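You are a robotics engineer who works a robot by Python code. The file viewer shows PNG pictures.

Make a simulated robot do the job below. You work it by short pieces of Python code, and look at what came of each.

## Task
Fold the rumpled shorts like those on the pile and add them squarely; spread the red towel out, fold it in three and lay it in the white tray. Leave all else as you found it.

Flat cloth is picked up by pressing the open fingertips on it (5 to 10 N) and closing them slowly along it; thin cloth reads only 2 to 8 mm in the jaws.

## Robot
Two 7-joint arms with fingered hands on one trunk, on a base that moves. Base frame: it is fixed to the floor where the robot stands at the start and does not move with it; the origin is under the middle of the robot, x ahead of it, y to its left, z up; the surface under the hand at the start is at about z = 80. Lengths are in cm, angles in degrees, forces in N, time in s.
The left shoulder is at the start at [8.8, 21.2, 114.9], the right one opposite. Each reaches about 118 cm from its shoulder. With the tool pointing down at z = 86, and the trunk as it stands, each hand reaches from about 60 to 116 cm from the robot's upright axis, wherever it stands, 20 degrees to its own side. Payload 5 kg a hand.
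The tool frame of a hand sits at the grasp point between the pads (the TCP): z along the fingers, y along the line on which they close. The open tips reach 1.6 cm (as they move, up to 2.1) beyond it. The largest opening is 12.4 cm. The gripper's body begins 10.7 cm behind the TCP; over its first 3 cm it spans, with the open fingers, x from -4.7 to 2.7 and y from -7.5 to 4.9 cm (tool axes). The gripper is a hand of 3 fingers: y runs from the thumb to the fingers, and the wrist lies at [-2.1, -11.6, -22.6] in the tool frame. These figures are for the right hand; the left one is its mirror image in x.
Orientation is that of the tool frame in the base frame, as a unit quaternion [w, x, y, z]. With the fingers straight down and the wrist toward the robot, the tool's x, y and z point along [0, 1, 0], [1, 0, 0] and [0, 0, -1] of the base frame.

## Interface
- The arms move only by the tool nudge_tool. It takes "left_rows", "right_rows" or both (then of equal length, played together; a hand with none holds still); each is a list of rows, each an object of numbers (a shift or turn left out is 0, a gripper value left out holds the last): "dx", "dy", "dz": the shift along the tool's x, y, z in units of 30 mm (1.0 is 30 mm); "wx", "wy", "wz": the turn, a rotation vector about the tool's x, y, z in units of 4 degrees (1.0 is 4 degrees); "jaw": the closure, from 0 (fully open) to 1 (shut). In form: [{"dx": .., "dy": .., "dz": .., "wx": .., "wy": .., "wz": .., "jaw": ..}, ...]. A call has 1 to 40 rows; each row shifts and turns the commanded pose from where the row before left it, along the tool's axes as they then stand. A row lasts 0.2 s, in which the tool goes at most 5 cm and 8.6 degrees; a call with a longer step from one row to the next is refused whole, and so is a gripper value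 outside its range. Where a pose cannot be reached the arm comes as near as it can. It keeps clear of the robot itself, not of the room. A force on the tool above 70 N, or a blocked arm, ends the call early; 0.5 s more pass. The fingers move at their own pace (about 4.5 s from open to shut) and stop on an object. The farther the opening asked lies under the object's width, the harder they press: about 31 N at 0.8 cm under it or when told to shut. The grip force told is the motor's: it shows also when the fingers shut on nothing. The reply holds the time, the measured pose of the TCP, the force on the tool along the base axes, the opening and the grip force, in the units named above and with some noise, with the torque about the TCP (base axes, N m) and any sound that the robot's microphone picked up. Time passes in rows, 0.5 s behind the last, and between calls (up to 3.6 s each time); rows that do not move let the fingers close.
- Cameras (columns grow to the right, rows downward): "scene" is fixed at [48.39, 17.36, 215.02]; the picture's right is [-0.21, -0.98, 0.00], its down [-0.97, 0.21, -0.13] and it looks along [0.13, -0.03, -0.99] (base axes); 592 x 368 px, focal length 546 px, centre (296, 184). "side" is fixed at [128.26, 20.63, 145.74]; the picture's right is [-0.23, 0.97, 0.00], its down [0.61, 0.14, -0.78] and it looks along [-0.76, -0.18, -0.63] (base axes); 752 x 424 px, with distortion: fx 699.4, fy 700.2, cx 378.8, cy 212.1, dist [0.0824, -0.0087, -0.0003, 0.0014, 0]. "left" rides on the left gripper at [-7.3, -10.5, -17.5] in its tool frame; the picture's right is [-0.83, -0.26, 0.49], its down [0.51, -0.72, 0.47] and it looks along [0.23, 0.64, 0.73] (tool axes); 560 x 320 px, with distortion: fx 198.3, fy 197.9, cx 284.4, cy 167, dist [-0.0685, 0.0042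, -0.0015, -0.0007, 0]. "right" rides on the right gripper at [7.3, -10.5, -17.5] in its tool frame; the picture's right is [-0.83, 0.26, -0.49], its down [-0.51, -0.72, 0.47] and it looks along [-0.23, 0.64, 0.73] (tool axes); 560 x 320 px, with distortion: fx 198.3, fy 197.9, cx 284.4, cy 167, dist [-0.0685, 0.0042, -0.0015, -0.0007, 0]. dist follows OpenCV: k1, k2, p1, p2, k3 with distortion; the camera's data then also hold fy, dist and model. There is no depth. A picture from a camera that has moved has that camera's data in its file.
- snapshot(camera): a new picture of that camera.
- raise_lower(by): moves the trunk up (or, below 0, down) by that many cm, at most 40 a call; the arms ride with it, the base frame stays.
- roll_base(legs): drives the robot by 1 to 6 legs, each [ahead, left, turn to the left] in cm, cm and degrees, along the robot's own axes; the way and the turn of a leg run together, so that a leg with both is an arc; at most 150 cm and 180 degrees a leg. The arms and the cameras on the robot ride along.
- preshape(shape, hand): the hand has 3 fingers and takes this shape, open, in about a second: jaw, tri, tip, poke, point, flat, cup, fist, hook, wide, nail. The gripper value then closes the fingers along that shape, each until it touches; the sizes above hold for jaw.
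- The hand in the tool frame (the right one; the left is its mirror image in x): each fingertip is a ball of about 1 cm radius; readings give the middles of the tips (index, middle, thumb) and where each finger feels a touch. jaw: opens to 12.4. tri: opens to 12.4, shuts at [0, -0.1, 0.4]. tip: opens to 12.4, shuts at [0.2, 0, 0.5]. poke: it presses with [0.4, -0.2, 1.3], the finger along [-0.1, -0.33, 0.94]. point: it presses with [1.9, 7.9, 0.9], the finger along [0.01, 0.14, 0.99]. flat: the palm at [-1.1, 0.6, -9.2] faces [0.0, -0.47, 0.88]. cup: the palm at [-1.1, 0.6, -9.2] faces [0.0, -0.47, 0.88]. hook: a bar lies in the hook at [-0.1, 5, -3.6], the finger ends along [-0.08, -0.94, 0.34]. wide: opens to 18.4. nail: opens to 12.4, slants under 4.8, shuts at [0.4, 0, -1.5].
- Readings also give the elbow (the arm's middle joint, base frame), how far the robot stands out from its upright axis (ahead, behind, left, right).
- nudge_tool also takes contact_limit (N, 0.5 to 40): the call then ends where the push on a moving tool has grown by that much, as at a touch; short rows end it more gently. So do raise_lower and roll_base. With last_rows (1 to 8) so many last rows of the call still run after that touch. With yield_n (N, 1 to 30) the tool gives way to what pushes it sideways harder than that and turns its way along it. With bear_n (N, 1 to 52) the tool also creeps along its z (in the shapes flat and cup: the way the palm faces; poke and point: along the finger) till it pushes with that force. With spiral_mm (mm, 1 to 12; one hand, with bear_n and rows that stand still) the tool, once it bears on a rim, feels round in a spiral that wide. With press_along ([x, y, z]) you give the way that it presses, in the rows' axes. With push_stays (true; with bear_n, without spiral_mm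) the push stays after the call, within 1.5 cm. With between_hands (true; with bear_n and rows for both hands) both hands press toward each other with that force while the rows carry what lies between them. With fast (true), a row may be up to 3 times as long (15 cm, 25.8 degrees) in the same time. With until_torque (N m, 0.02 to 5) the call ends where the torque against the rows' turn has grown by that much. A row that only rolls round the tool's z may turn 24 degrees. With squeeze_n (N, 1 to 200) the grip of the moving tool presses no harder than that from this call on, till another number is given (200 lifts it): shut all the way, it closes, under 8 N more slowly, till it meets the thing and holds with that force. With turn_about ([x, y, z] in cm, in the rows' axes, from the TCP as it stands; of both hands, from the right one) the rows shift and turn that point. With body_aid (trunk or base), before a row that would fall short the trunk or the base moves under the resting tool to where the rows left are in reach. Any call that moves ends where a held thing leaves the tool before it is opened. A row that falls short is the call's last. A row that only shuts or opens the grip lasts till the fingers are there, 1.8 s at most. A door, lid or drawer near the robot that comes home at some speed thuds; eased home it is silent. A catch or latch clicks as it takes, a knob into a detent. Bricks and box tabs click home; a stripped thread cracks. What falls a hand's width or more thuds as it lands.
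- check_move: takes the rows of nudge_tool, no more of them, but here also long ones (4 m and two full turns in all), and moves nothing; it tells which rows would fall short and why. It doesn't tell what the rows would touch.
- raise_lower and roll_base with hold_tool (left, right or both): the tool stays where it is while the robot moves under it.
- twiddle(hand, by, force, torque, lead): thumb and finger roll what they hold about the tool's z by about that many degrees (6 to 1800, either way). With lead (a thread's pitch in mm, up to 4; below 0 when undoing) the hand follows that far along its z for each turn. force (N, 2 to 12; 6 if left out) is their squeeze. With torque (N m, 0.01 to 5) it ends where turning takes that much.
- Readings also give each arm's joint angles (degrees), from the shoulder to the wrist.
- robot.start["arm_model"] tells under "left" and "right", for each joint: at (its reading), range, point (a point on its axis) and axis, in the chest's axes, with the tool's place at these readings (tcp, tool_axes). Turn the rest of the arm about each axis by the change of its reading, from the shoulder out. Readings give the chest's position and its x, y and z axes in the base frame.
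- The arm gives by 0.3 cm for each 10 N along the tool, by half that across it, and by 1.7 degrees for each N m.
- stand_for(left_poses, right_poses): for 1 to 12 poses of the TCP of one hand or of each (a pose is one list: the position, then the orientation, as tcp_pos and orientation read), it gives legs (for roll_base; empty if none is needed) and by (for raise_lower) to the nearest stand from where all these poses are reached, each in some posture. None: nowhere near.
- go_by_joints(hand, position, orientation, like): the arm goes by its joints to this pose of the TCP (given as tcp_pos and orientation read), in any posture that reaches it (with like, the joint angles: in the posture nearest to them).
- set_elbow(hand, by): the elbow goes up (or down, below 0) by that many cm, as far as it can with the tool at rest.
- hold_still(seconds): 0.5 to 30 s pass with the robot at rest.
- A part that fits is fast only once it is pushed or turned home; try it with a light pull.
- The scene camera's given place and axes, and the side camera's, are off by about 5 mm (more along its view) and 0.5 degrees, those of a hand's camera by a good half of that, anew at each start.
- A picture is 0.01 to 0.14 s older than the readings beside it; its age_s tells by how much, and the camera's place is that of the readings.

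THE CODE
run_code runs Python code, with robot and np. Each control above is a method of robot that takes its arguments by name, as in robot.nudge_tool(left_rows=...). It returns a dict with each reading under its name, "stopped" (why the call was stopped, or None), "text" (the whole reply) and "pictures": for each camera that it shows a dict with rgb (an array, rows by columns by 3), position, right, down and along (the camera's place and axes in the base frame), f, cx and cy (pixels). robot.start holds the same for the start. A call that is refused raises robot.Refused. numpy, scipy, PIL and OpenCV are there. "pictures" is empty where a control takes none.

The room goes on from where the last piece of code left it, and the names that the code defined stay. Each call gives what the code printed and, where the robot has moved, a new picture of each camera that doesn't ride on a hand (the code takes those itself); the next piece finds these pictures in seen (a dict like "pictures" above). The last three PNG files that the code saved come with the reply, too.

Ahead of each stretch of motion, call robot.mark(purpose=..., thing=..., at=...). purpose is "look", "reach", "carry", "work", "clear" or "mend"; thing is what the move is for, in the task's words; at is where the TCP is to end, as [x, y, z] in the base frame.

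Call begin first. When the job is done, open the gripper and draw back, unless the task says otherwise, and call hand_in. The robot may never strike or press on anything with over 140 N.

Request:
begin()

```text
The code runs in /workdir/runs/start0.
time_s: 0.0
left_tcp_pos: [70.92, 48.84, 95.52]
left_orientation: [-0.001, 0.708, 0.706, 0.0]
left_wrist_force: [0.0, 0.0, 0.0]
left_ft_torque: [0.0, 0.0, 0.0]
left_width: 12.37
left_gripper_force: 0.0
left_shape: jaw
left_fingertips: [[-0.99, 7.08, 0.41], [1.59, 7.09, 0.59], [0.01, -7.17, 0.2]]
left_joint angles: [61.8, 44.3, 7.8, 109.8, 45.9, -101.4, 8.3]
left_elbow: [28.2, 54.91, 86.9]
right_tcp_pos: [58.39, -14.23, 101.51]
right_orientation: [0.002, 0.71, 0.704, -0.001]
right_wrist_force: [0.0, 0.0, 0.0]
right_ft_torque: [0.0, 0.0, 0.0]
right_width: 12.37
right_gripper_force: 0.1
right_shape: jaw
right_fingertips: [[0.88, 7.16, 0.42], [-1.63, 7.22, 0.56], [0.03, -7.22, 0.16]]
right_joint angles: [100.2, 48.5, -49.3, 138.5, -122.2, 109.3, -109.1]
right_elbow: [40.81, -55.19, 104.01]
trunk travel left (down, up): [-34.1, 22.2]
robot x, y, heading: [-0.4, 0.11, -0.0]
stands out: [80.0, 29.0, 63.0, 64.0]
chest position: [7.08, 0.0, 115.98]
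chest axes: [[0.8387, 0.0, -0.5446], [0.0, 1.0, 0.0], [0.5446, 0.0, 0.8387]]
at 0 s; pictures: scene, side
```

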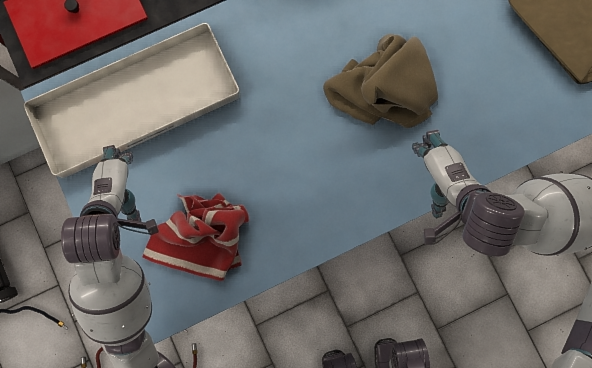

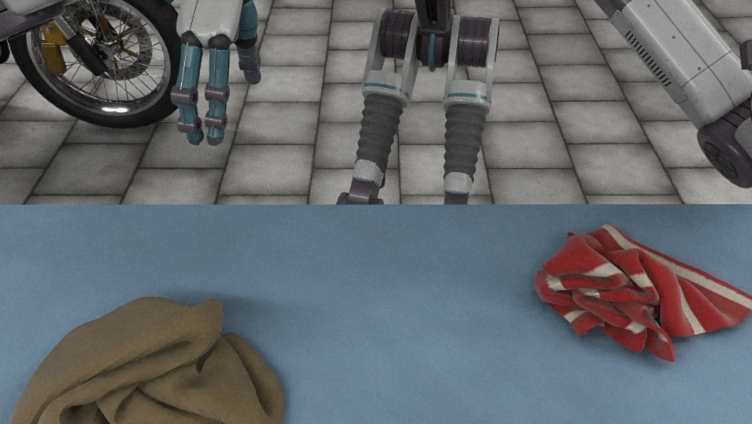

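```python
from PIL import Image
import cv2, os, json
print(os.getcwd())
print(robot.start.keys())
P={}
for c in ['scene','side','left','right']:
    r=robot.snapshot(camera=c)
    P[c]=r['pictures'][c]
    print(c,{k:v for k,v in P[c].items() if k!='rgb'})
def save(p,name,s=2):
    im=Image.fromarray(p['rgb']); im=im.resize((im.width*s,im.height*s),Image.BICUBIC); im.save(name)
save(P['scene'],'scene.png',3);save(P['left'],'left.png',2);save(P['right'],'right.png',2)
print(robot.start['arm_model'])
print([m for m in dir(robot) if not m.startswith('_')])
```

```text
/workdir/runs/start0
dict_keys(['stopped', 'text', 'time_s', 'left_tcp_pos', 'left_orientation', 'left_wrist_force', 'left_ft_torque', 'left_width', 'left_gripper_force', 'left_shape', 'left_fingertips', 'left_joint angles', 'left_elbow', 'right_tcp_pos', 'right_orientation', 'right_wrist_force', 'right_ft_torque', 'right_width', 'right_gripper_force', 'right_shape', 'right_fingertips', 'right_joint angles', 'right_elbow', 'trunk travel left (down, up)', 'robot x, y, heading', 'stands out', 'chest position', 'chest axes', 'pictures', 'arm_model'])
scene {'position': array([ 48.39,  17.36, 215.02]), 'right': array([-0.2095, -0.9778,  0.    ]), 'down': array([-0.9696,  0.2077, -0.1297]), 'along': array([ 0.1269, -0.0272, -0.9915]), 'f': 545.7, 'cx': 296.0, 'cy': 184.0, 'age_s': 0.045}
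side {'position': array([128.26,  20.63, 145.74]), 'right': array([-0.2263,  0.9741,  0.    ]), 'down': array([ 0.6136,  0.1426, -0.7766]), 'along': array([-0.7565, -0.1758, -0.63  ]), 'f': 699.4, 'cx': 378.8, 'cy': 212.1, 'fy': 700.2, 'dist': array([ 0.0824, -0.0087, -0.0003,  0.0014,  0.    ]), 'model': 'radial', 'age_s': 0.045}
left {'position': array([ 60.33,  41.42, 113.04]), 'right': array([-0.266 , -0.8276, -0.4942]), 'down': array([-0.7217,  0.5109, -0.4671]), 'along': array([ 0.639 ,  0.2324, -0.7332]), 'f': 198.3, 'cx': 284.4, 'cy': 167.0, 'fy': 197.9, 'dist': array([-0.0685,  0.0042, -0.0015, -0.0007,  0.    ]), 'model': 'radial', 'age_s': 0.03}
right {'position': array([ 47.97,  -6.67, 119.  ]), 'right': array([ 0.2548, -0.8299,  0.4963]), 'down': array([-0.7259, -0.5032, -0.4689]), 'along': array([ 0.6389, -0.2408, -0.7306]), 'f': 198.3, 'cx': 284.4, 'cy': 167.0, 'fy': 197.9, 'dist': array([-0.0685,  0.0042, -0.0015, -0.0007,  0.    ]), 'model': 'radial', 'age_s': 0.03}
{'left': {'at': [61.8, 44.26, 7.77, 109.85, 45.9, -101.41, 8.29], 'range': [[-66.0, 170.0], [-23.0, 147.0], [-147.0, 147.0], [2.0, 144.0], [-164.0, 164.0], [-115.0, 115.0], [-172.0, 172.0]], 'point': [[2.0, 12.79, 0.0], [2.0, 21.17, 0.0], [11.06, 31.19, -4.86], [33.58, 54.91, -12.89], [38.27, 55.32, 0.9], [42.71, 50.94, 30.28], [47.87, 50.94, 28.38]], 'axis': [[0.0, -1.0, 0.0], [0.4726, 0.0, 0.8813], [-0.6311, -0.6979, 0.3384], [0.6733, -0.7096, -0.2077], [-0.148, 0.1459, -0.9782], [-0.0516, -0.9888, -0.1397], [-0.9388, 0.0004, 0.3443]], 'slides': [False, False, False, False, False, False, False], 'tcp': [64.67, 48.82, 17.61], 'tool_axes': [[0.002, 1.0, 0.0045], [0.84, -0.0041, 0.5426], [0.5426, 0.0026, -0.84]]}, 'right': {'at': [100.24, 48.45, -49.28, 138.54, -122.17, 109.34, -109.09], 'range':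 [[-66.0, 170.0], [-23.0, 147.0], [-147.0, 147.0], [2.0, 144.0], [-164.0, 164.0], [-115.0, 115.0], [-172.0, 172.0]], 'point': [[2.0, -12.8, 0.0], [2.0, -21.17, 0.0], [11.37, -31.91, 1.69], [34.81, -55.17, 8.3], [34.78, -42.97, 16.29], [28.89, -16.13, 28.4], [34.06, -16.19, 26.53]], 'axis': [[0.0, -1.0, 0.0], [0.1777, 0.0, -0.9841], [0.6527, -0.7484, 0.1178], [-0.6152, -0.4327, 0.6591], [-0.1963, 0.8937, 0.4035], [-0.3188, 0.331, -0.8882], [0.9399, -0.0102, -0.3412]], 'slides': [False, False, False, False, False, False, False], 'tcp': [50.91, -14.24, 15.82], 'tool_axes': [[0.011, 0.9999, 0.0005], [0.8381, -0.0095, 0.5454], [0.5454, -0.0056, -0.8382]]}}
['Refused', 'start']
at 0 s; pictures: scene.png, left.png, right.png
```

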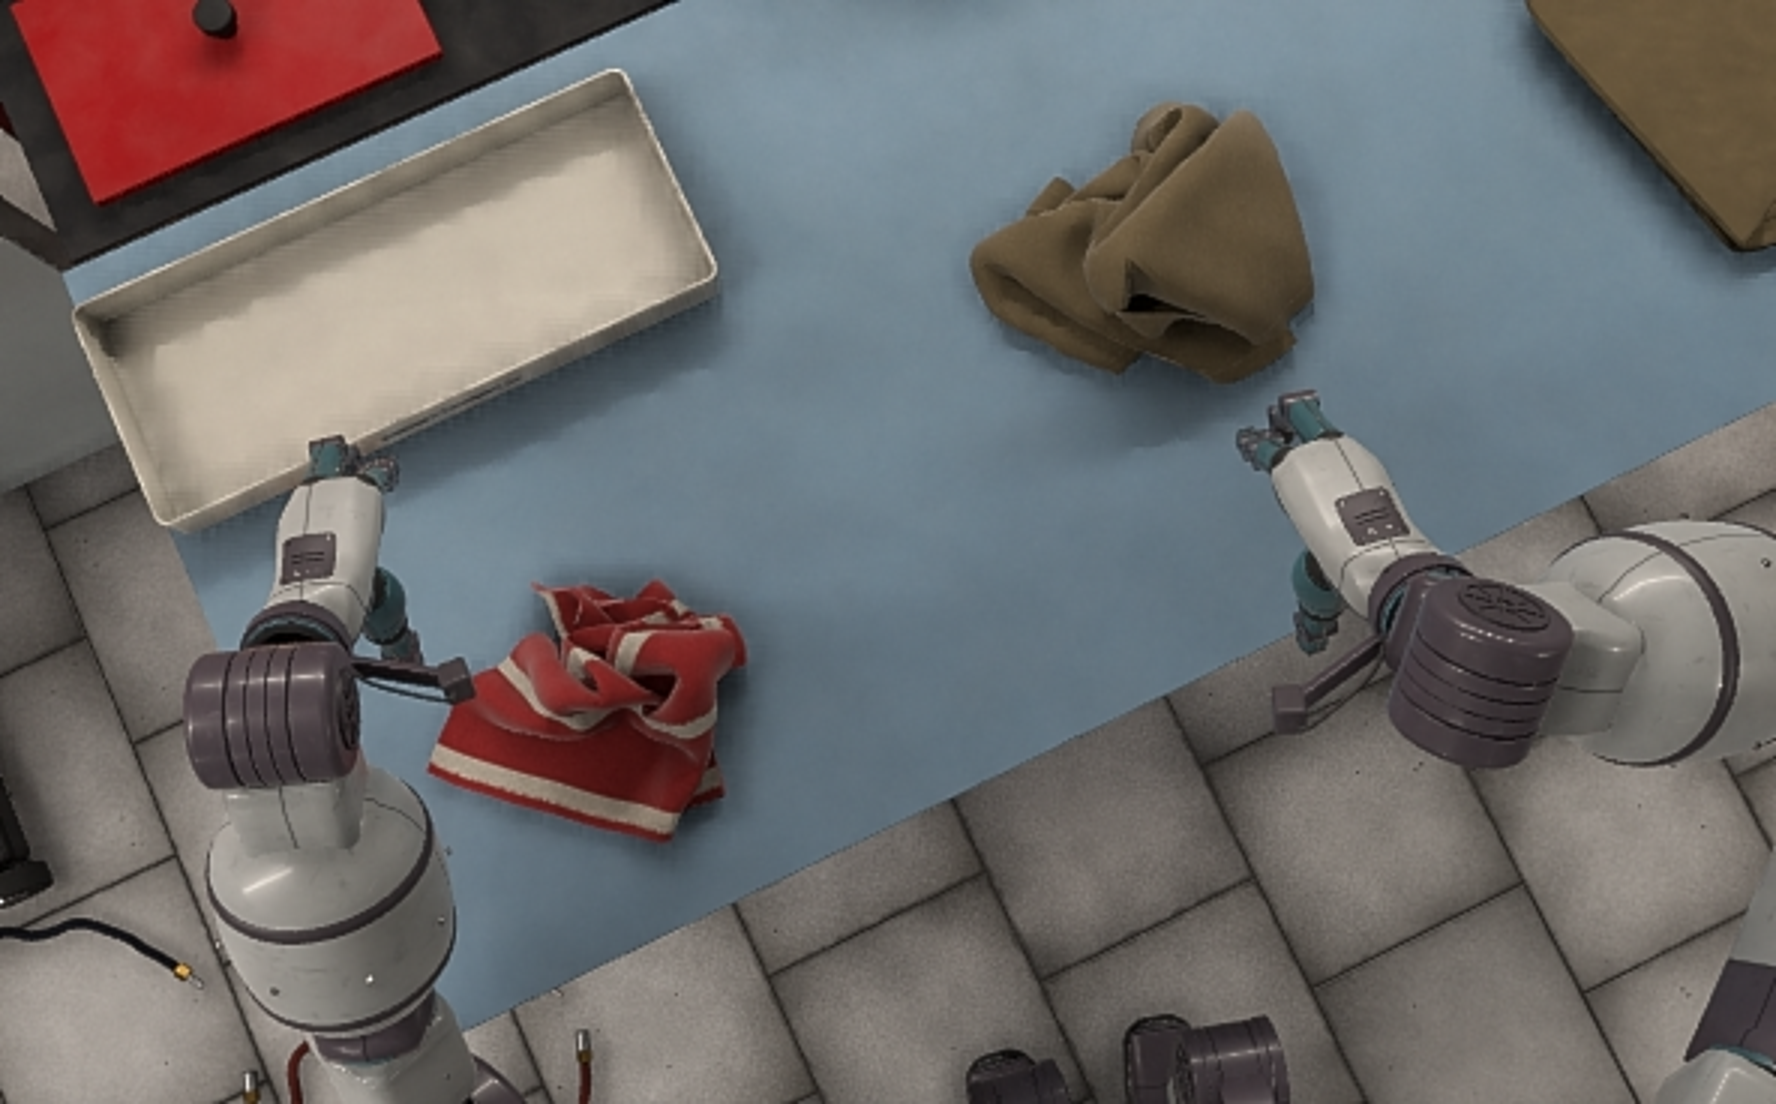

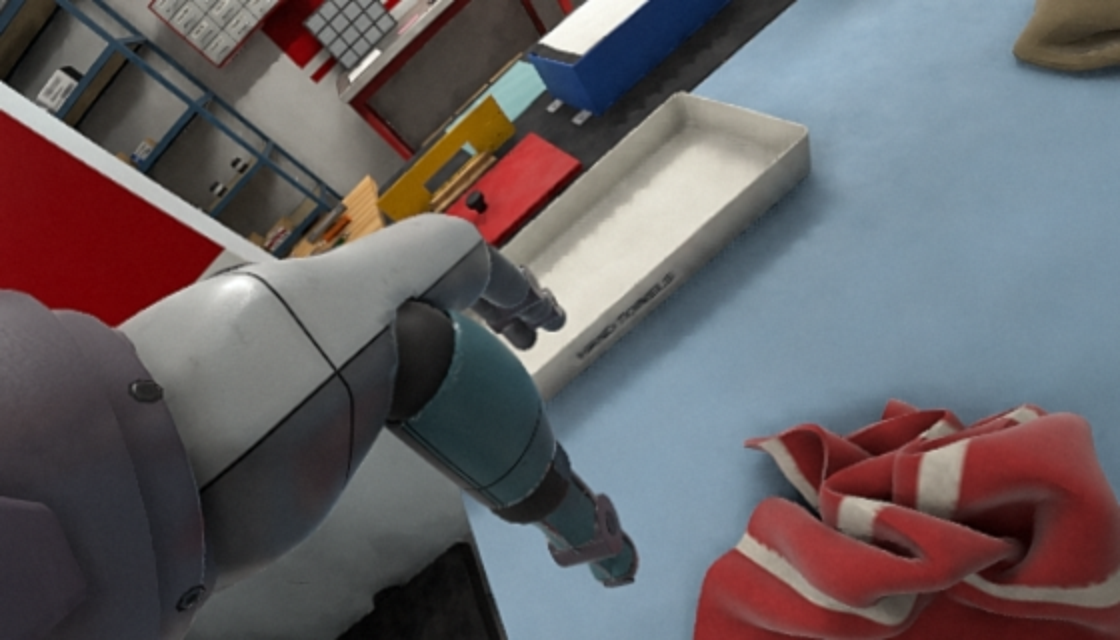

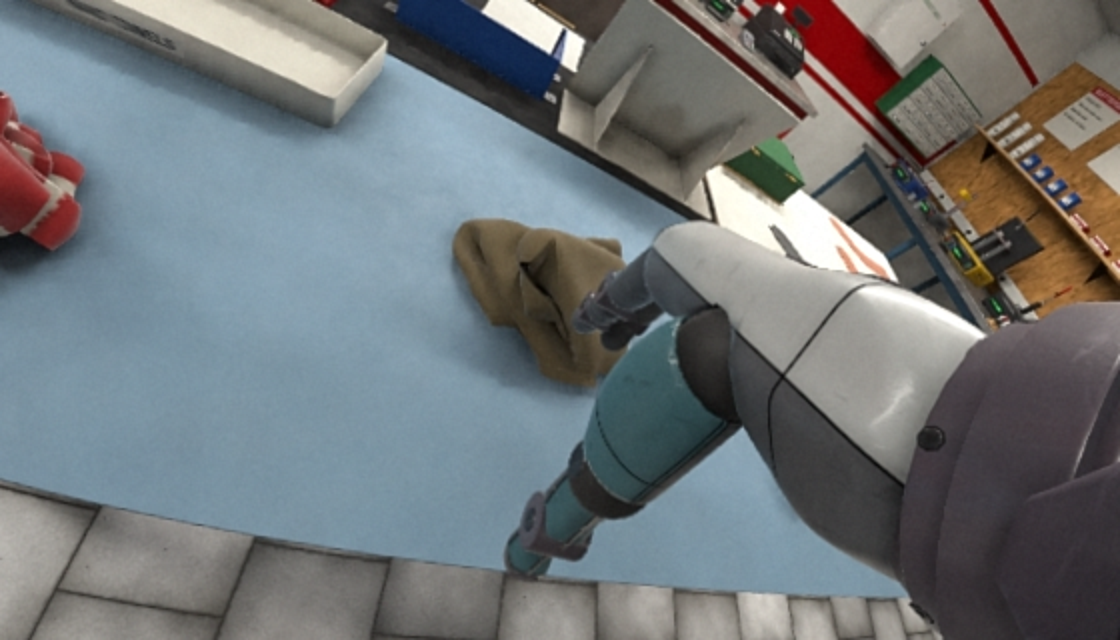

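```python
from scipy.spatial.transform import Rotation as Rot
TZ=80.0
def KD(p):
    K=np.array([[p['f'],0,p['cx']],[0,p.get('fy',p['f']),p['cy']],[0,0,1.]])
    D=np.array(p.get('dist',np.zeros(5)),float)
    return K,D
def Rc(p): return np.array([p['right'],p['down'],p['along']],float)
def proj(p,X):
    X=np.atleast_2d(np.array(X,float)); c=(X-p['position'])@Rc(p).T
    K,D=KD(p); z=c[:,2]; x=c[:,0]/z; y=c[:,1]/z; r2=x*x+y*y
    rad=1+D[0]*r2+D[1]*r2*r2+D[4]*r2**3
    xd=x*rad+2*D[2]*x*y+D[3]*(r2+2*x*x); yd=y*rad+D[2]*(r2+2*y*y)+2*D[3]*x*y
    u=K[0,0]*xd+K[0,2]; v=K[1,1]*yd+K[1,2]
    bad=(z<=0.5)|(r2>5.5)
    u[bad]=-1e4; v[bad]=-1e4
    return np.c_[u,v]
def ray(p,uv):
    K,D=KD(p)
    n=cv2.undistortPointsIter(np.array([[uv]],float),K,D,None,None,(cv2.TERM_CRITERIA_COUNT|cv2.TERM_CRITERIA_EPS,100,1e-9))[0,0]
    d=Rc(p).T@np.array([n[0],n[1],1]); return d/np.linalg.norm(d)
def onz(p,uv,z=None):
    z=TZ if z is None else z
    d=ray(p,uv); return p['position']+d*(z-p['position'][2])/d[2]
def tri(*obs):
    A=np.zeros((3,3));b=np.zeros(3)
    for p,uv in obs:
        d=ray(p,uv);M=np.eye(3)-np.outer(d,d);A+=M;b+=M@p['position']
    X=np.linalg.solve(A,b)
    res=[np.linalg.norm(np.cross(X-p['position'],ray(p,uv))) for p,uv in obs]
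    return X,res
def ortho(p,x0,x1,y0,y1,s=10,z=None,grid=10,name=None,gamma=1.0):
    z=TZ if z is None else z
    H=int((x1-x0)*s);W=int((y1-y0)*s)
    xs=x1-(np.arange(H)+.5)/s; ys=y1-(np.arange(W)+.5)/s
    X=np.stack([np.repeat(xs,W),np.tile(ys,H),np.full(H*W,z)],1)
    uv=proj(p,X).astype(np.float32)
    im=cv2.remap(p['rgb'],uv[:,0].reshape(H,W),uv[:,1].reshape(H,W),cv2.INTER_CUBIC)
    if gamma!=1: im=(255*(im/255.)**gamma).astype(np.uint8)
    if grid:
        ov=im.copy()
        for x in range(int(np.ceil(x0/grid))*grid,int(x1)+1,grid):
            r=int((x1-x)*s); cv2.line(ov,(0,r),(W,r),(255,255,0),1)
        for y in range(int(np.ceil(y0/grid))*grid,int(y1)+1,grid):
            c=int((y1-y)*s); cv2.line(ov,(c,0),(c,H),(255,255,0),1)
        im=cv2.addWeighted(im,.75,ov,.25,0)
        for x in range(int(np.ceil(x0/grid))*grid,int(x1)+1,grid):
            r=int((x1-x)*s); cv2.putText(im,str(x),(2,r-2),0,.45,(255,255,0),1)
        for y in range(int(np.ceil(y0/grid))*grid,int(y1)+1,grid):
            c=int((y1-y)*s); cv2.putText(im,str(y),(c+2,12),0,.45,(255,255,0),1)
    if name: Image.fromarray(im).save(name)
    return im
P0=dict(P)
ortho(P['scene'],20,125,-75,100,8,name='o1.png');
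ortho(P['right'],20,125,-75,100,8,name='o2.png');
ortho(P['left'],20,125,-75,100,8,name='o3.png');
```

```text
at 0 s; pictures: o1.png, o2.png, o3.png
```

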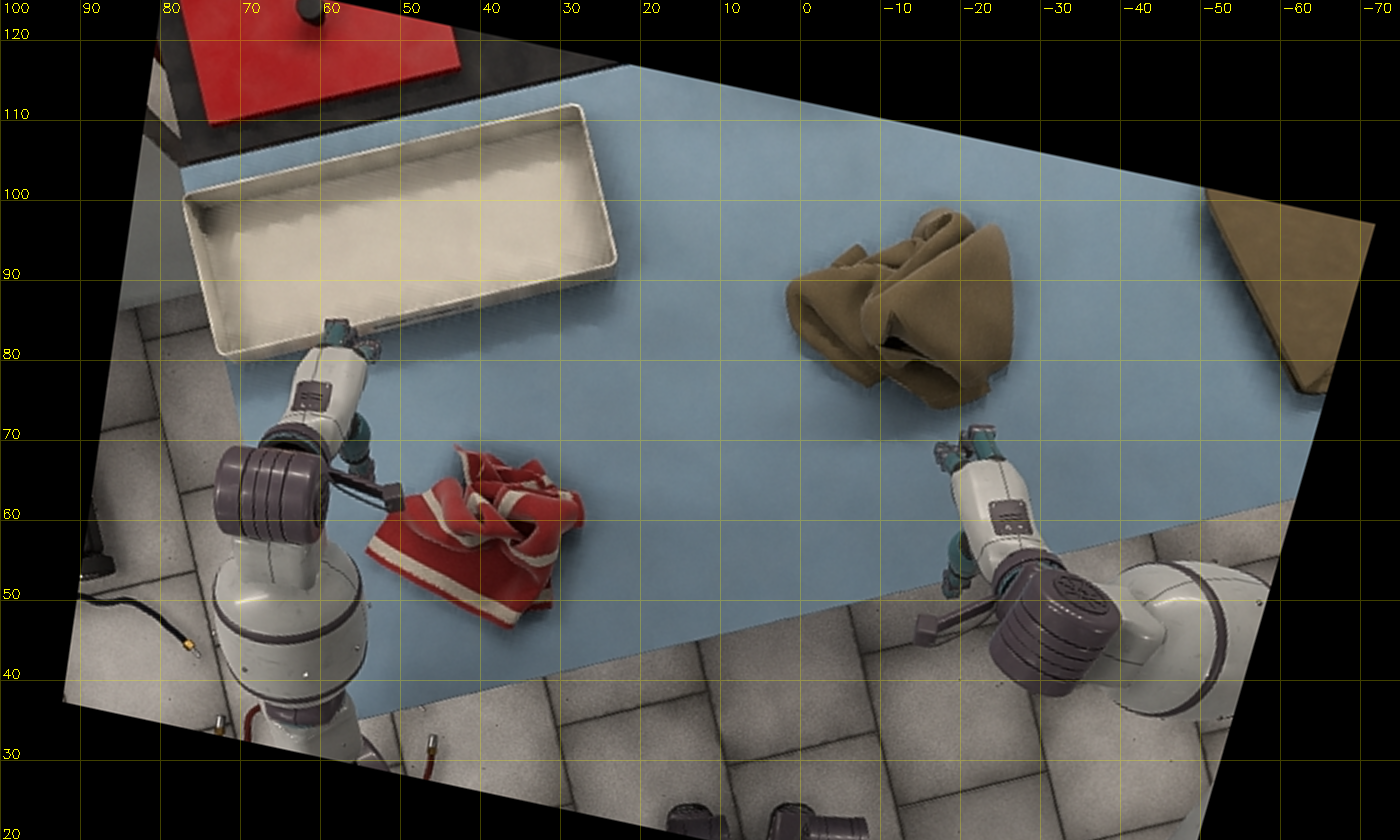

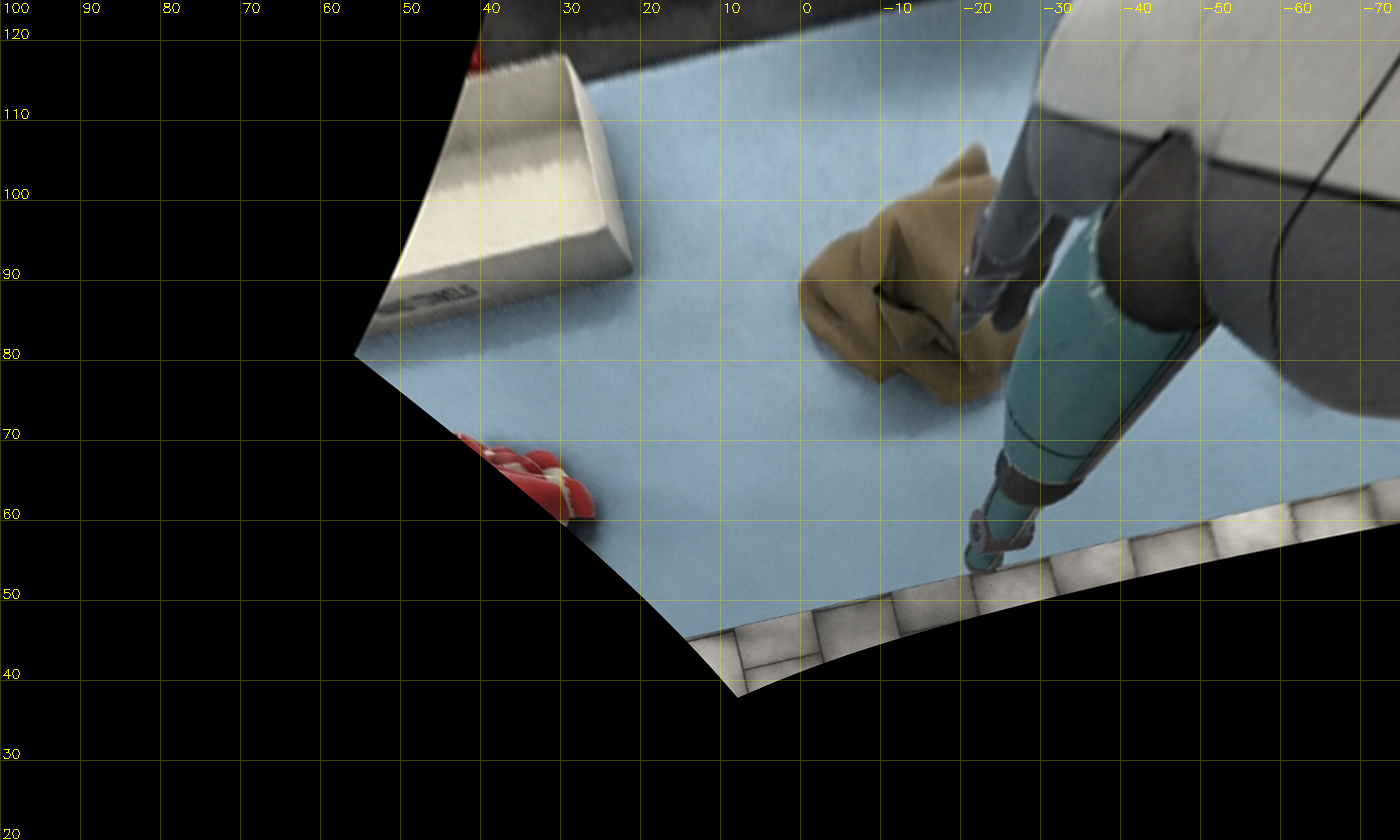

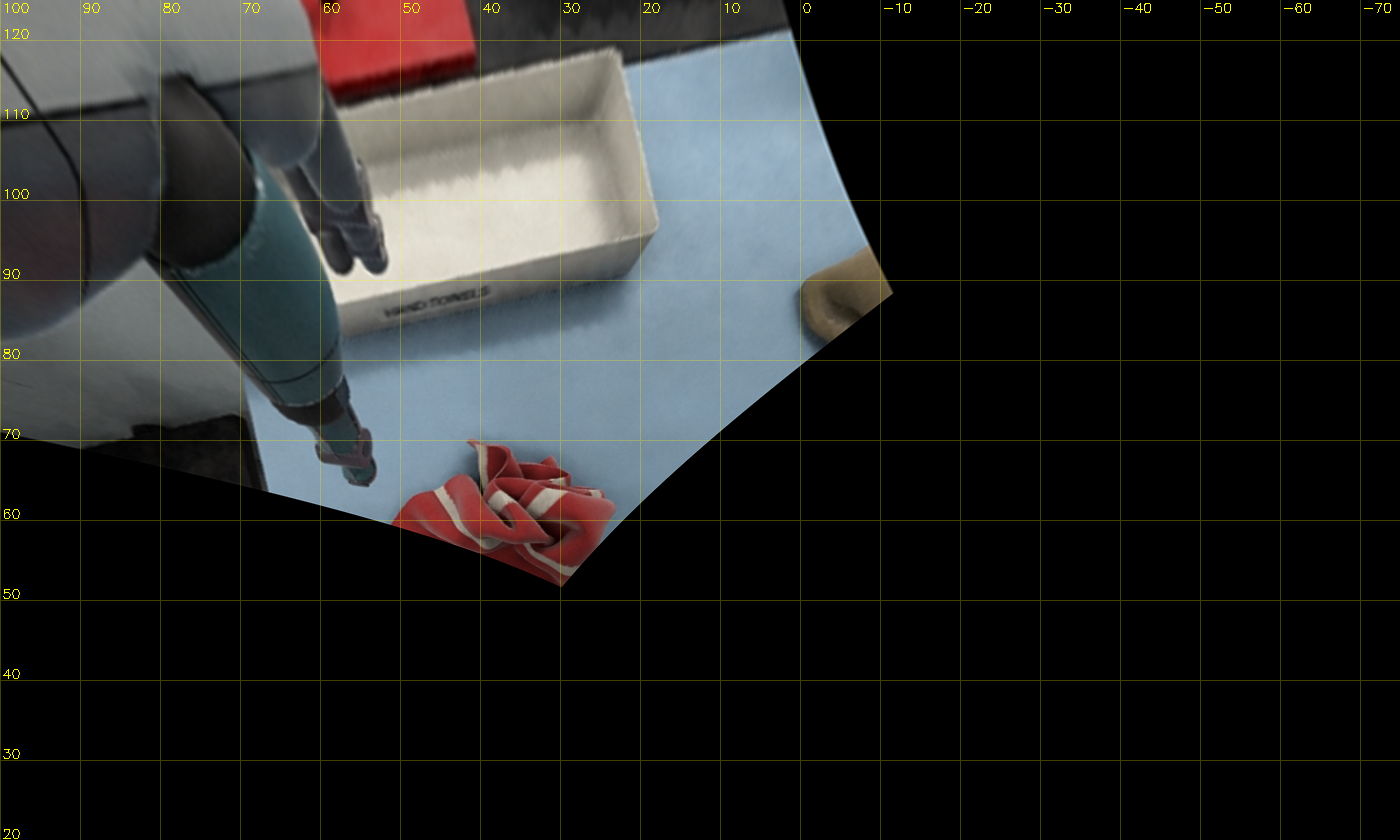

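```python
def snap(c,n=1):
    ps=[robot.snapshot(camera=c)['pictures'][c] for i in range(n)]
    p=dict(ps[-1]); p['rgb']=np.mean([q['rgb'].astype(float) for q in ps],0).round().astype(np.uint8); return p
def crop(p,u0,v0,u1,v1,s,name=None,gamma=0.7,ticks=20):
    a=p['rgb'][v0:v1,u0:u1]
    im=cv2.resize(a,None,fx=s,fy=s,interpolation=cv2.INTER_CUBIC)
    im=(255*(im/255.)**gamma).astype(np.uint8)
    if ticks:
        for u in range(int(np.ceil(u0/ticks))*ticks,u1,ticks):
            c=int((u-u0+.5)*s); cv2.line(im,(c,0),(c,8),(255,255,0),1); cv2.putText(im,str(u),(c+2,20),0,.4,(255,255,0),1)
        for v in range(int(np.ceil(v0/ticks))*ticks,v1,ticks):
            r=int((v-v0+.5)*s); cv2.line(im,(0,r),(8,r),(255,255,0),1); cv2.putText(im,str(v),(10,r+4),0,.4,(255,255,0),1)
    if name: Image.fromarray(im).save(name)
    return im
S=snap('scene',8);D=snap('side',8);R_=snap('right',8)
S0=S
crop(S,310,0,592,140,6,'a.png');crop(D,0,280,320,424,5,'b.png');crop(R_,215,95,325,205,8,'c.png');
```

```text
at 0 s; pictures: a.png, b.png, c.png
```

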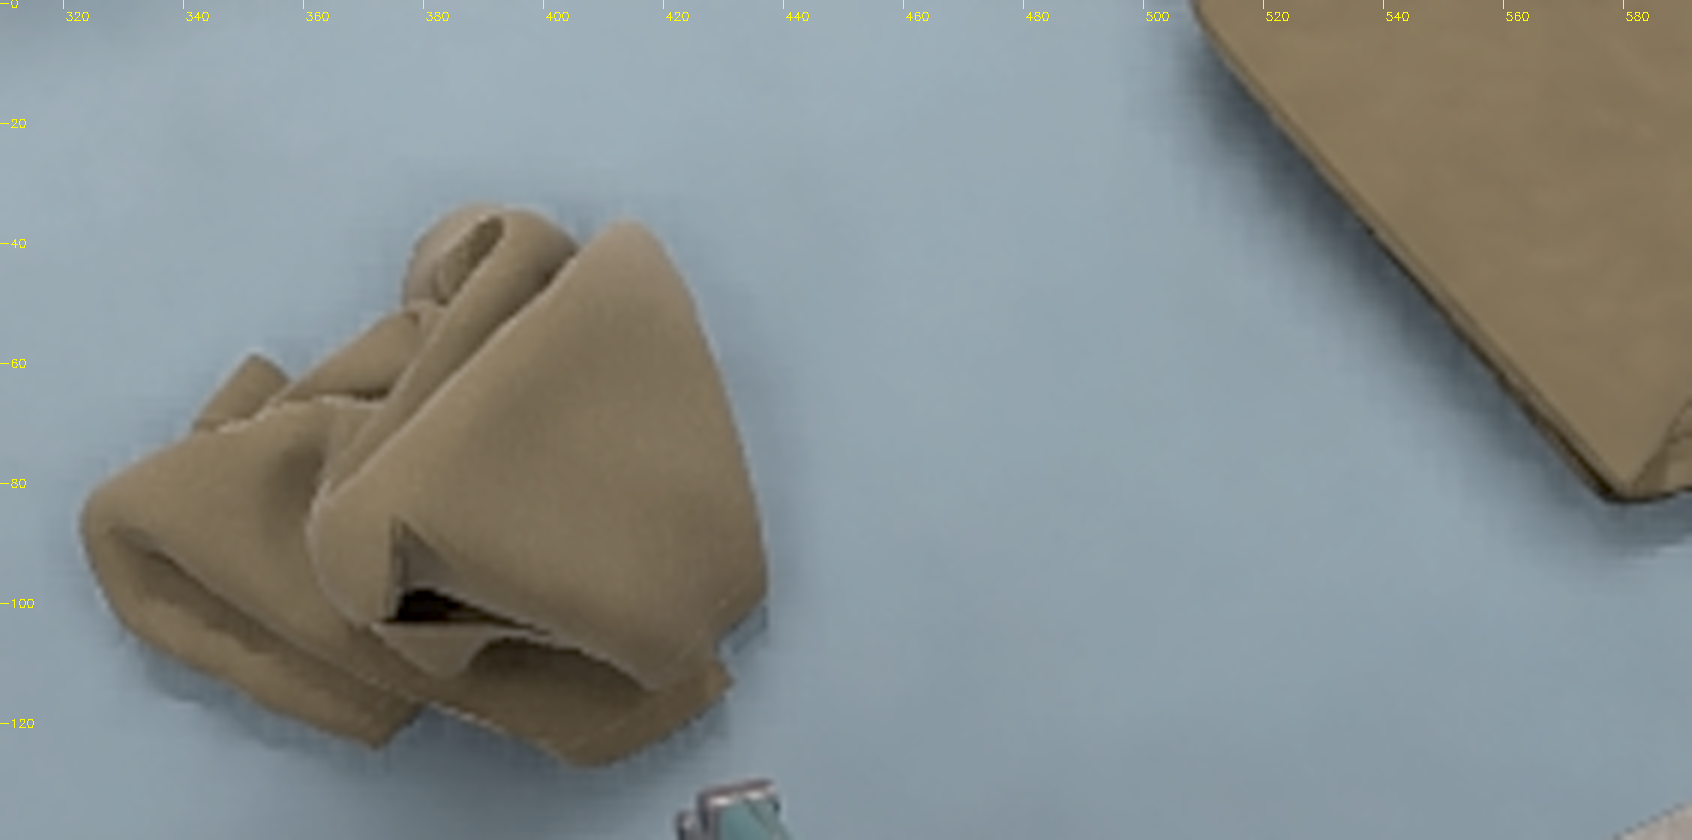

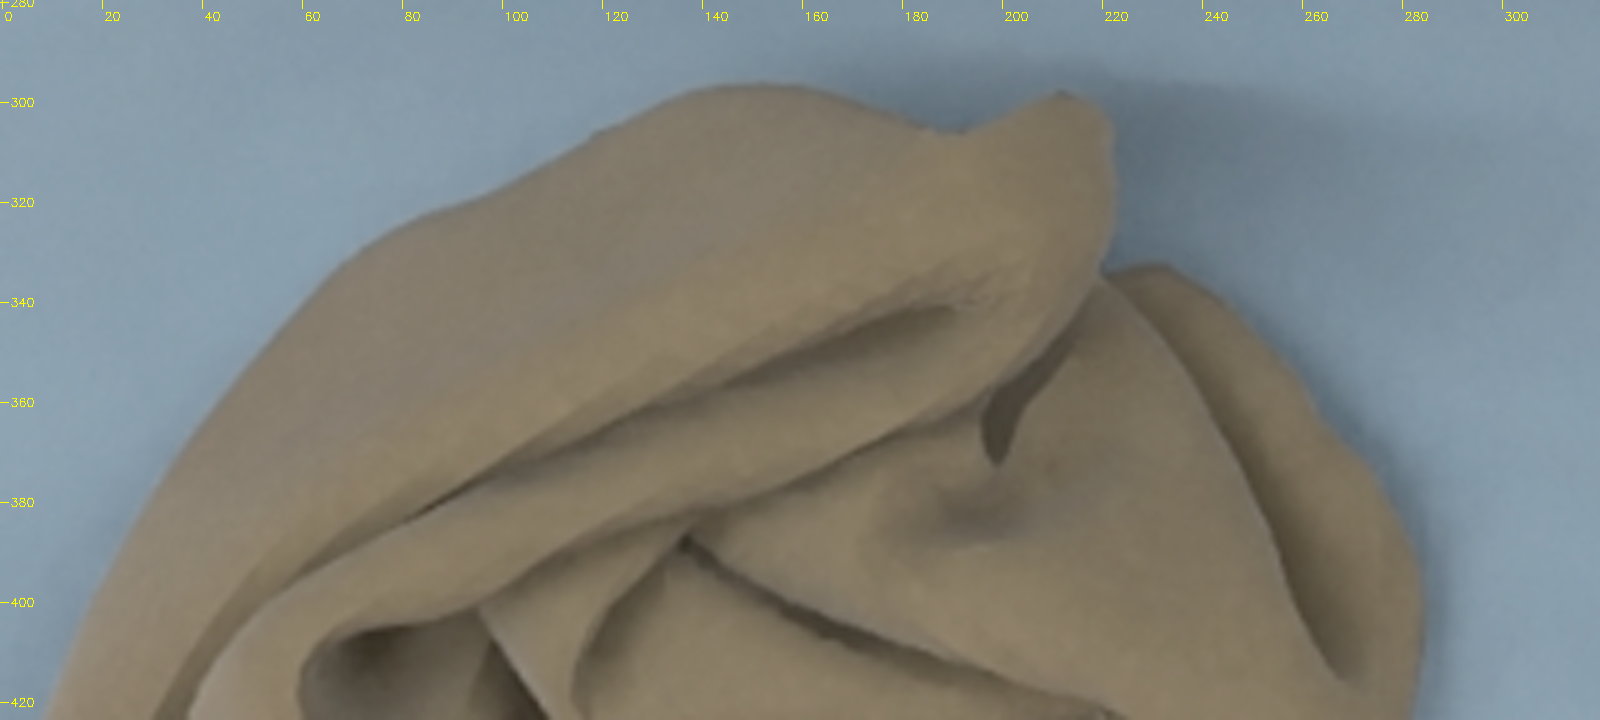

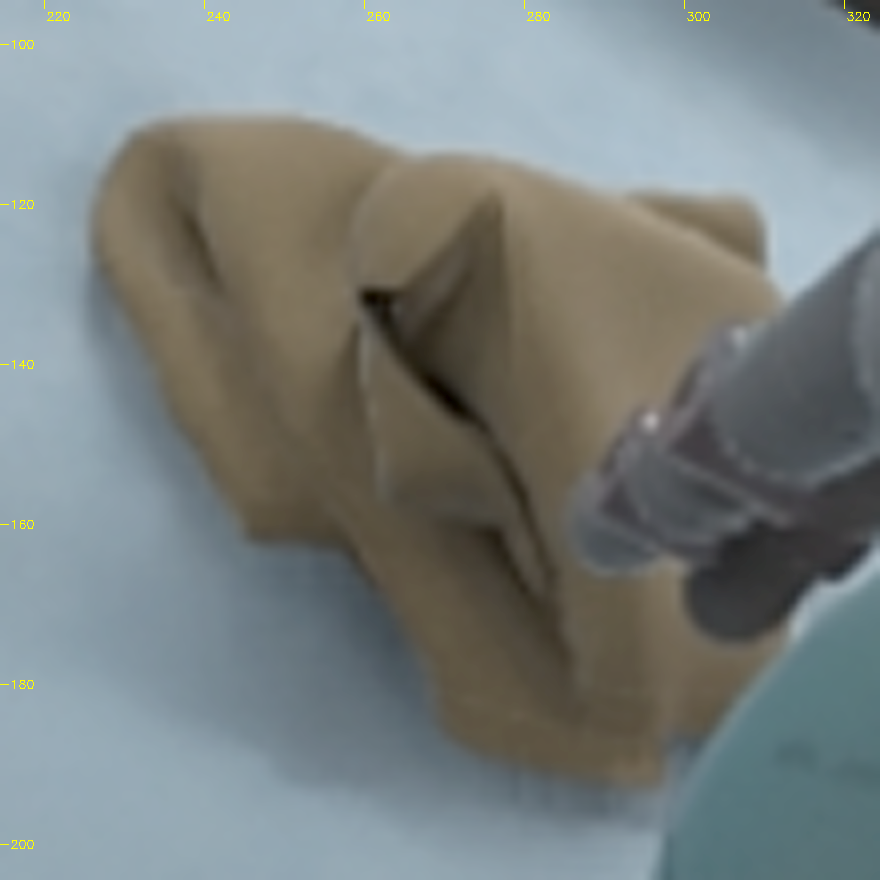

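```python
from scipy.spatial.transform import Slerp
from scipy.interpolate import PchipInterpolator
ST=dict(robot.start)
RD=np.array([[0,1,0],[1,0,0],[0,0,-1.]])
def q2R(q): return Rot.from_quat([q[1],q[2],q[3],q[0]]).as_matrix()
def R2q(R):
    q=Rot.from_matrix(R).as_quat(); return [float(q[3]),float(q[0]),float(q[1]),float(q[2])]
def ori(yaw=0,pitch=0,roll=0):
    # pitch>0: fingers point forward (along the hand's heading); roll>0: fingers point to the hand's left
    return Rot.from_euler('z',yaw,degrees=True).as_matrix()@Rot.from_euler('x',roll,degrees=True).as_matrix()@Rot.from_euler('y',-pitch,degrees=True).as_matrix()@RD
def pose(h): return np.array(ST[h+'_tcp_pos'],float), q2R(ST[h+'_orientation'])
def upd(r):
    for k,v in r.items():
        if k!='pictures': ST[k]=v
    return r
def brief(r=None):
    r=ST if r is None else r
    print('t',r.get('time_s'),'stopped:',r.get('stopped'))
    for h in ['left','right']:
        R=q2R(r[h+'_orientation'])
        print(' ',h,r[h+'_tcp_pos'],'z',R[:,2].round(2),'y',R[:,1].round(2),'F',r[h+'_wrist_force'],'w',r[h+'_width'],'g',r[h+'_gripper_force'],'J',r[h+'_joint angles'],'el',r[h+'_elbow'])
def sample(h,wps,n=None,v=3.5,w=6.5,ease=True,start=None):
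    # wps: list of (pos,R); smooth path from the present pose; returns function of s in [0,1] and rows needed
    p0,R0=pose(h) if start is None else start
    Ps=[p0]+[np.array(p,float) for p,R in wps]; Rs=[R0]
    for p,R in wps: Rs.append(Rs[-1] if R is None else R)
    c=[max(np.linalg.norm(Ps[i+1]-Ps[i])/v,np.degrees(Rot.from_matrix(Rs[i].T@Rs[i+1]).magnitude())/w,1e-3) for i in range(len(wps))]
    T=np.r_[0,np.cumsum(c)]
    fp=PchipInterpolator(T/T[-1],np.array(Ps)); fr=Slerp(T/T[-1],Rot.from_matrix(np.array(Rs)))
    return (lambda s:(fp(s),fr(np.clip(s,0,1)).as_matrix())),T[-1]
def sprof(n,ease=True):
    if not ease or n<3: return np.linspace(0,1,n+1)
    k=np.arange(n); vel=np.minimum(1,np.minimum((k+1)/2.5,(n-k)/2.5)); s=np.r_[0,np.cumsum(vel)]; return s/s[-1]
def torows(poses,jaws=None):
    rows=[]
    for i in range(len(poses)-1):
        (p,R),(p2,R2)=poses[i],poses[i+1]
        d=R.T@(p2-p)/3; wv=np.degrees(Rot.from_matrix(R.T@R2).as_rotvec())/4
        row=dict(dx=float(d[0]),dy=float(d[1]),dz=float(d[2]),wx=float(wv[0]),wy=float(wv[1]),wz=float(wv[2]))
        if jaws is not None and jaws[i] is not None: row['jaw']=float(jaws[i])
        rows.append(row)
    return rows
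def plan(L=None,R=None,jl=None,jr=None,v=3.5,w=6.5,ease=True,n=None):
    fs={};N=1
    for h,wps in (('left',L),('right',R)):
        if wps is not None:
            f,T=sample(h,wps,v=v,w=w); fs[h]=f; N=max(N,int(np.ceil(T+(1.6 if ease and T>1.5 else 0))))
    if n: N=n
    while True:
        s=sprof(N,ease); out={}; ok=True
        for h,f in fs.items():
            j=jl if h=='left' else jr
            jaws=None if j is None else ([j(x) for x in s[1:]] if callable(j) else [j]*N)
            rows=torows([f(x) for x in s],jaws); out[h+'_rows']=rows
            for r in rows:
                if np.linalg.norm([r['dx'],r['dy'],r['dz']])*3>4.9 or np.linalg.norm([r['wx'],r['wy'],r['wz']])*4>8.4: ok=False
        if ok: return out
        N+=1
def chk(L=None,R=None,**k):
    a=plan(L,R,**k); 
    if max(len(x) for x in a.values())>40: a=plan(L,R,v=4.5,w=8)
    r=robot.check_move(**a); print(r['text']); return r
def run(a,**kw):
    N=max(len(x) for x in a.values())
    k=int(np.ceil(N/40)); step=int(np.ceil(N/k))
    for i in range(0,N,step):
        r=upd(robot.nudge_tool(**{h:x[i:i+step] for h,x in a.items()},**kw))
        if r['stopped']: break
    return r
def go(L=None,R=None,jl=None,jr=None,v=3.5,w=6.5,ease=True,n=None,**kw):
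    r=run(plan(L,R,jl,jr,v,w,ease,n),**kw); brief(r); return r
print('moto',onz(D,(100,125),0),onz(D,(170,60),30), 'table edge',onz(D,(10,204)),onz(D,(740,204)))
chk(R=[((62,-40,103),ori(-35))]);
chk(R=[((64,-60,103),ori(-50))]);
chk(R=[((70,-62,101),ori(-45,-10))]);
```

```text
moto [ -74.19423564 -136.64146055    0.        ] [ -77.08344542 -102.98175934   30.        ] table edge [ 59.8656956  -51.46879123  80.        ] [35.38635144 53.91448658 80.        ]
every row is in reach
right fingertips at the last pose, as now bent (base frame): [[68.3, -43.3, 102.6], [66.9, -45.4, 102.5], [56.1, -35.9, 102.8]]
every row is in reach
right fingertips at the last pose, as now bent (base frame): [[69.2, -64.9, 102.7], [67.3, -66.6, 102.6], [59.3, -54.5, 102.9]]
every row is in reach
right fingertips at the last pose, as now bent (base frame): [[75.5, -66.3, 99.5], [73.8, -68.1, 99.4], [64.9, -57.0, 102.1]]
at 0 s; pictures: scene, side
```

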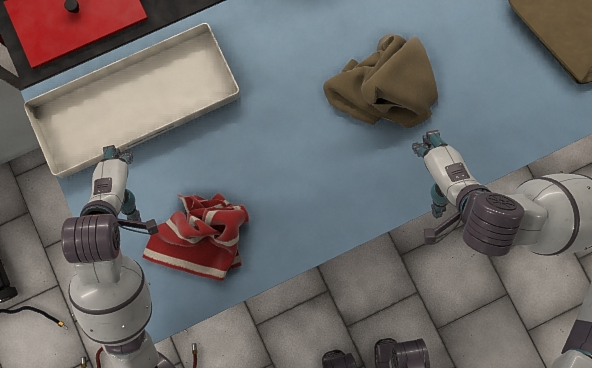

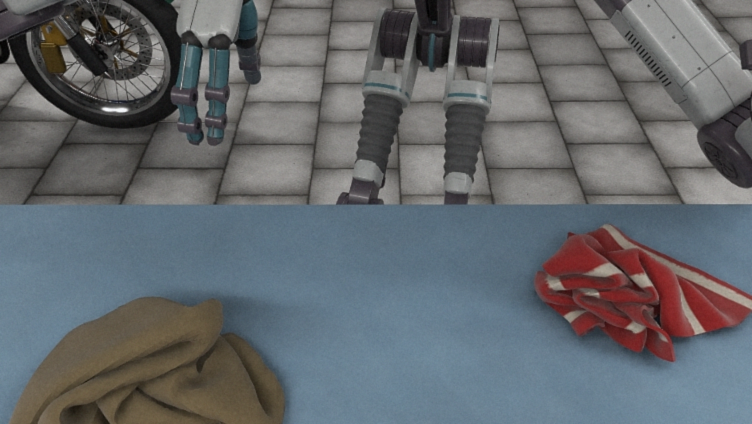

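```python
def campose(h,p,R):
    sx=1 if h=='right' else -1
    c=dict(P0[h]); p0=np.array(robot.start[h+'_tcp_pos']); R0=q2R(robot.start[h+'_orientation'])
    M=R@R0.T
    c['position']=np.array(p)+M@(P0[h]['position']-p0)
    for k in ('right','down','along'): c[k]=M@P0[h][k]
    return c
pile=np.array([[103,-50,83],[76,-63,83],[66,-85,83],[93,-72,83],[103,-50,83]],float)
pile=np.array([[102,-50,83],[75,-62,83],[70,-88,83],[100,-80,83],[102,-50,83]],float)
ims=[]
for p,R in [((70,-66,104),ori(-55)),((70,-66,104),ori(-75)),((72,-70,106),ori(-70,-10)),((66,-55,106),ori(-70))]:
    c=campose('right',p,R); im=P0['right']['rgb'].copy()
    cv2.polylines(im,[proj(c,pile).astype(np.int32)],True,(255,255,0),2); ims.append(im); chk(R=[(p,R)])
Image.fromarray(np.vstack([np.hstack(ims[:2]),np.hstack(ims[2:])])).save('a.png')
```

```text
every row is in reach
right fingertips at the last pose, as now bent (base frame): [[74.8, -71.3, 103.7], [72.8, -72.8, 103.6], [65.8, -60.1, 103.9]]
every row is in reach
right fingertips at the last pose, as now bent (base frame): [[72.6, -72.6, 103.7], [70.3, -73.4, 103.6], [68.1, -59.1, 103.9]]
every row is in reach
right fingertips at the last pose, as now bent (base frame): [[75.2, -76.2, 104.5], [72.9, -77.1, 104.3], [69.5, -63.3, 107.1]]
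every row is in reach
right fingertips at the last pose, as now bent (base frame): [[69.2, -61.4, 105.7], [66.9, -62.3, 105.6], [63.5, -48.3, 105.9]]
at 0 s; pictures: scene, side, a.png
```

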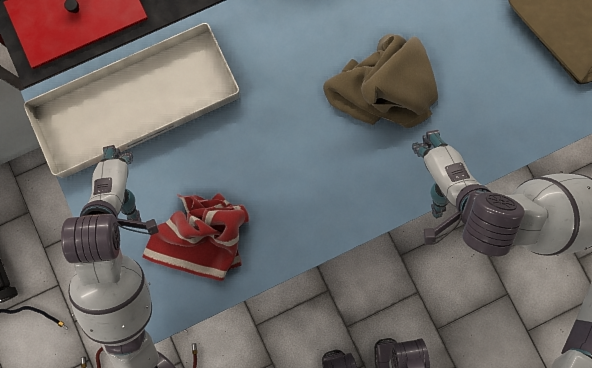

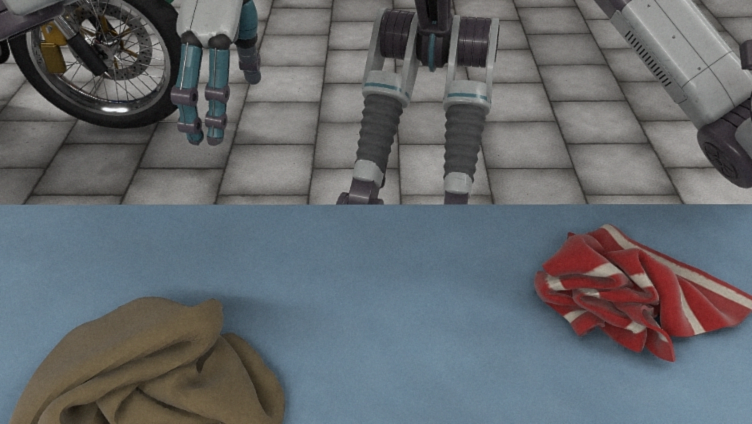

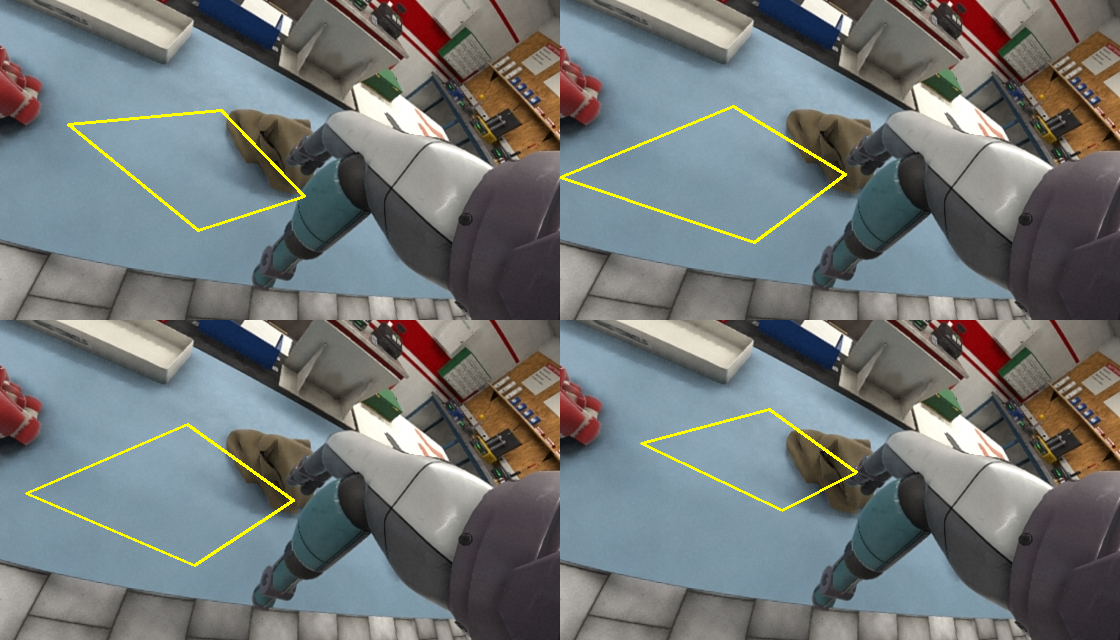

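```python
robot.mark(purpose='look',thing='pile of folded shorts',at=[64,-42,103])
go(R=[((64,-42,103),ori(-40))])
Ra=snap('right',4); save(Ra,'a.png',3)
ortho(Ra,45,135,-115,-20,10,z=83,name='b.png',gamma=.8);
```

```text
t 2.5 stopped: None
  left [70.92, 48.85, 95.51] z [-0.  0. -1.] y [ 1. -0. -0.] F [0.4, -0.1, -0.2] w 12.37 g 0.1 J [61.7, 44.2, 7.8, 109.8, 45.9, -101.3, 8.3] el [28.2, 54.91, 86.9]
  right [64.01, -42.02, 103.09] z [-0. -0. -1.] y [ 0.77 -0.64  0.  ] F [0.2, 0.1, 0.3] w 12.37 g 0.0 J [101.4, 73.6, -50.6, 125.4, -122.5, 105.3, -101.0] el [24.61, -66.3, 111.19]
at 2 s; pictures: scene, side, a.png, b.png
```

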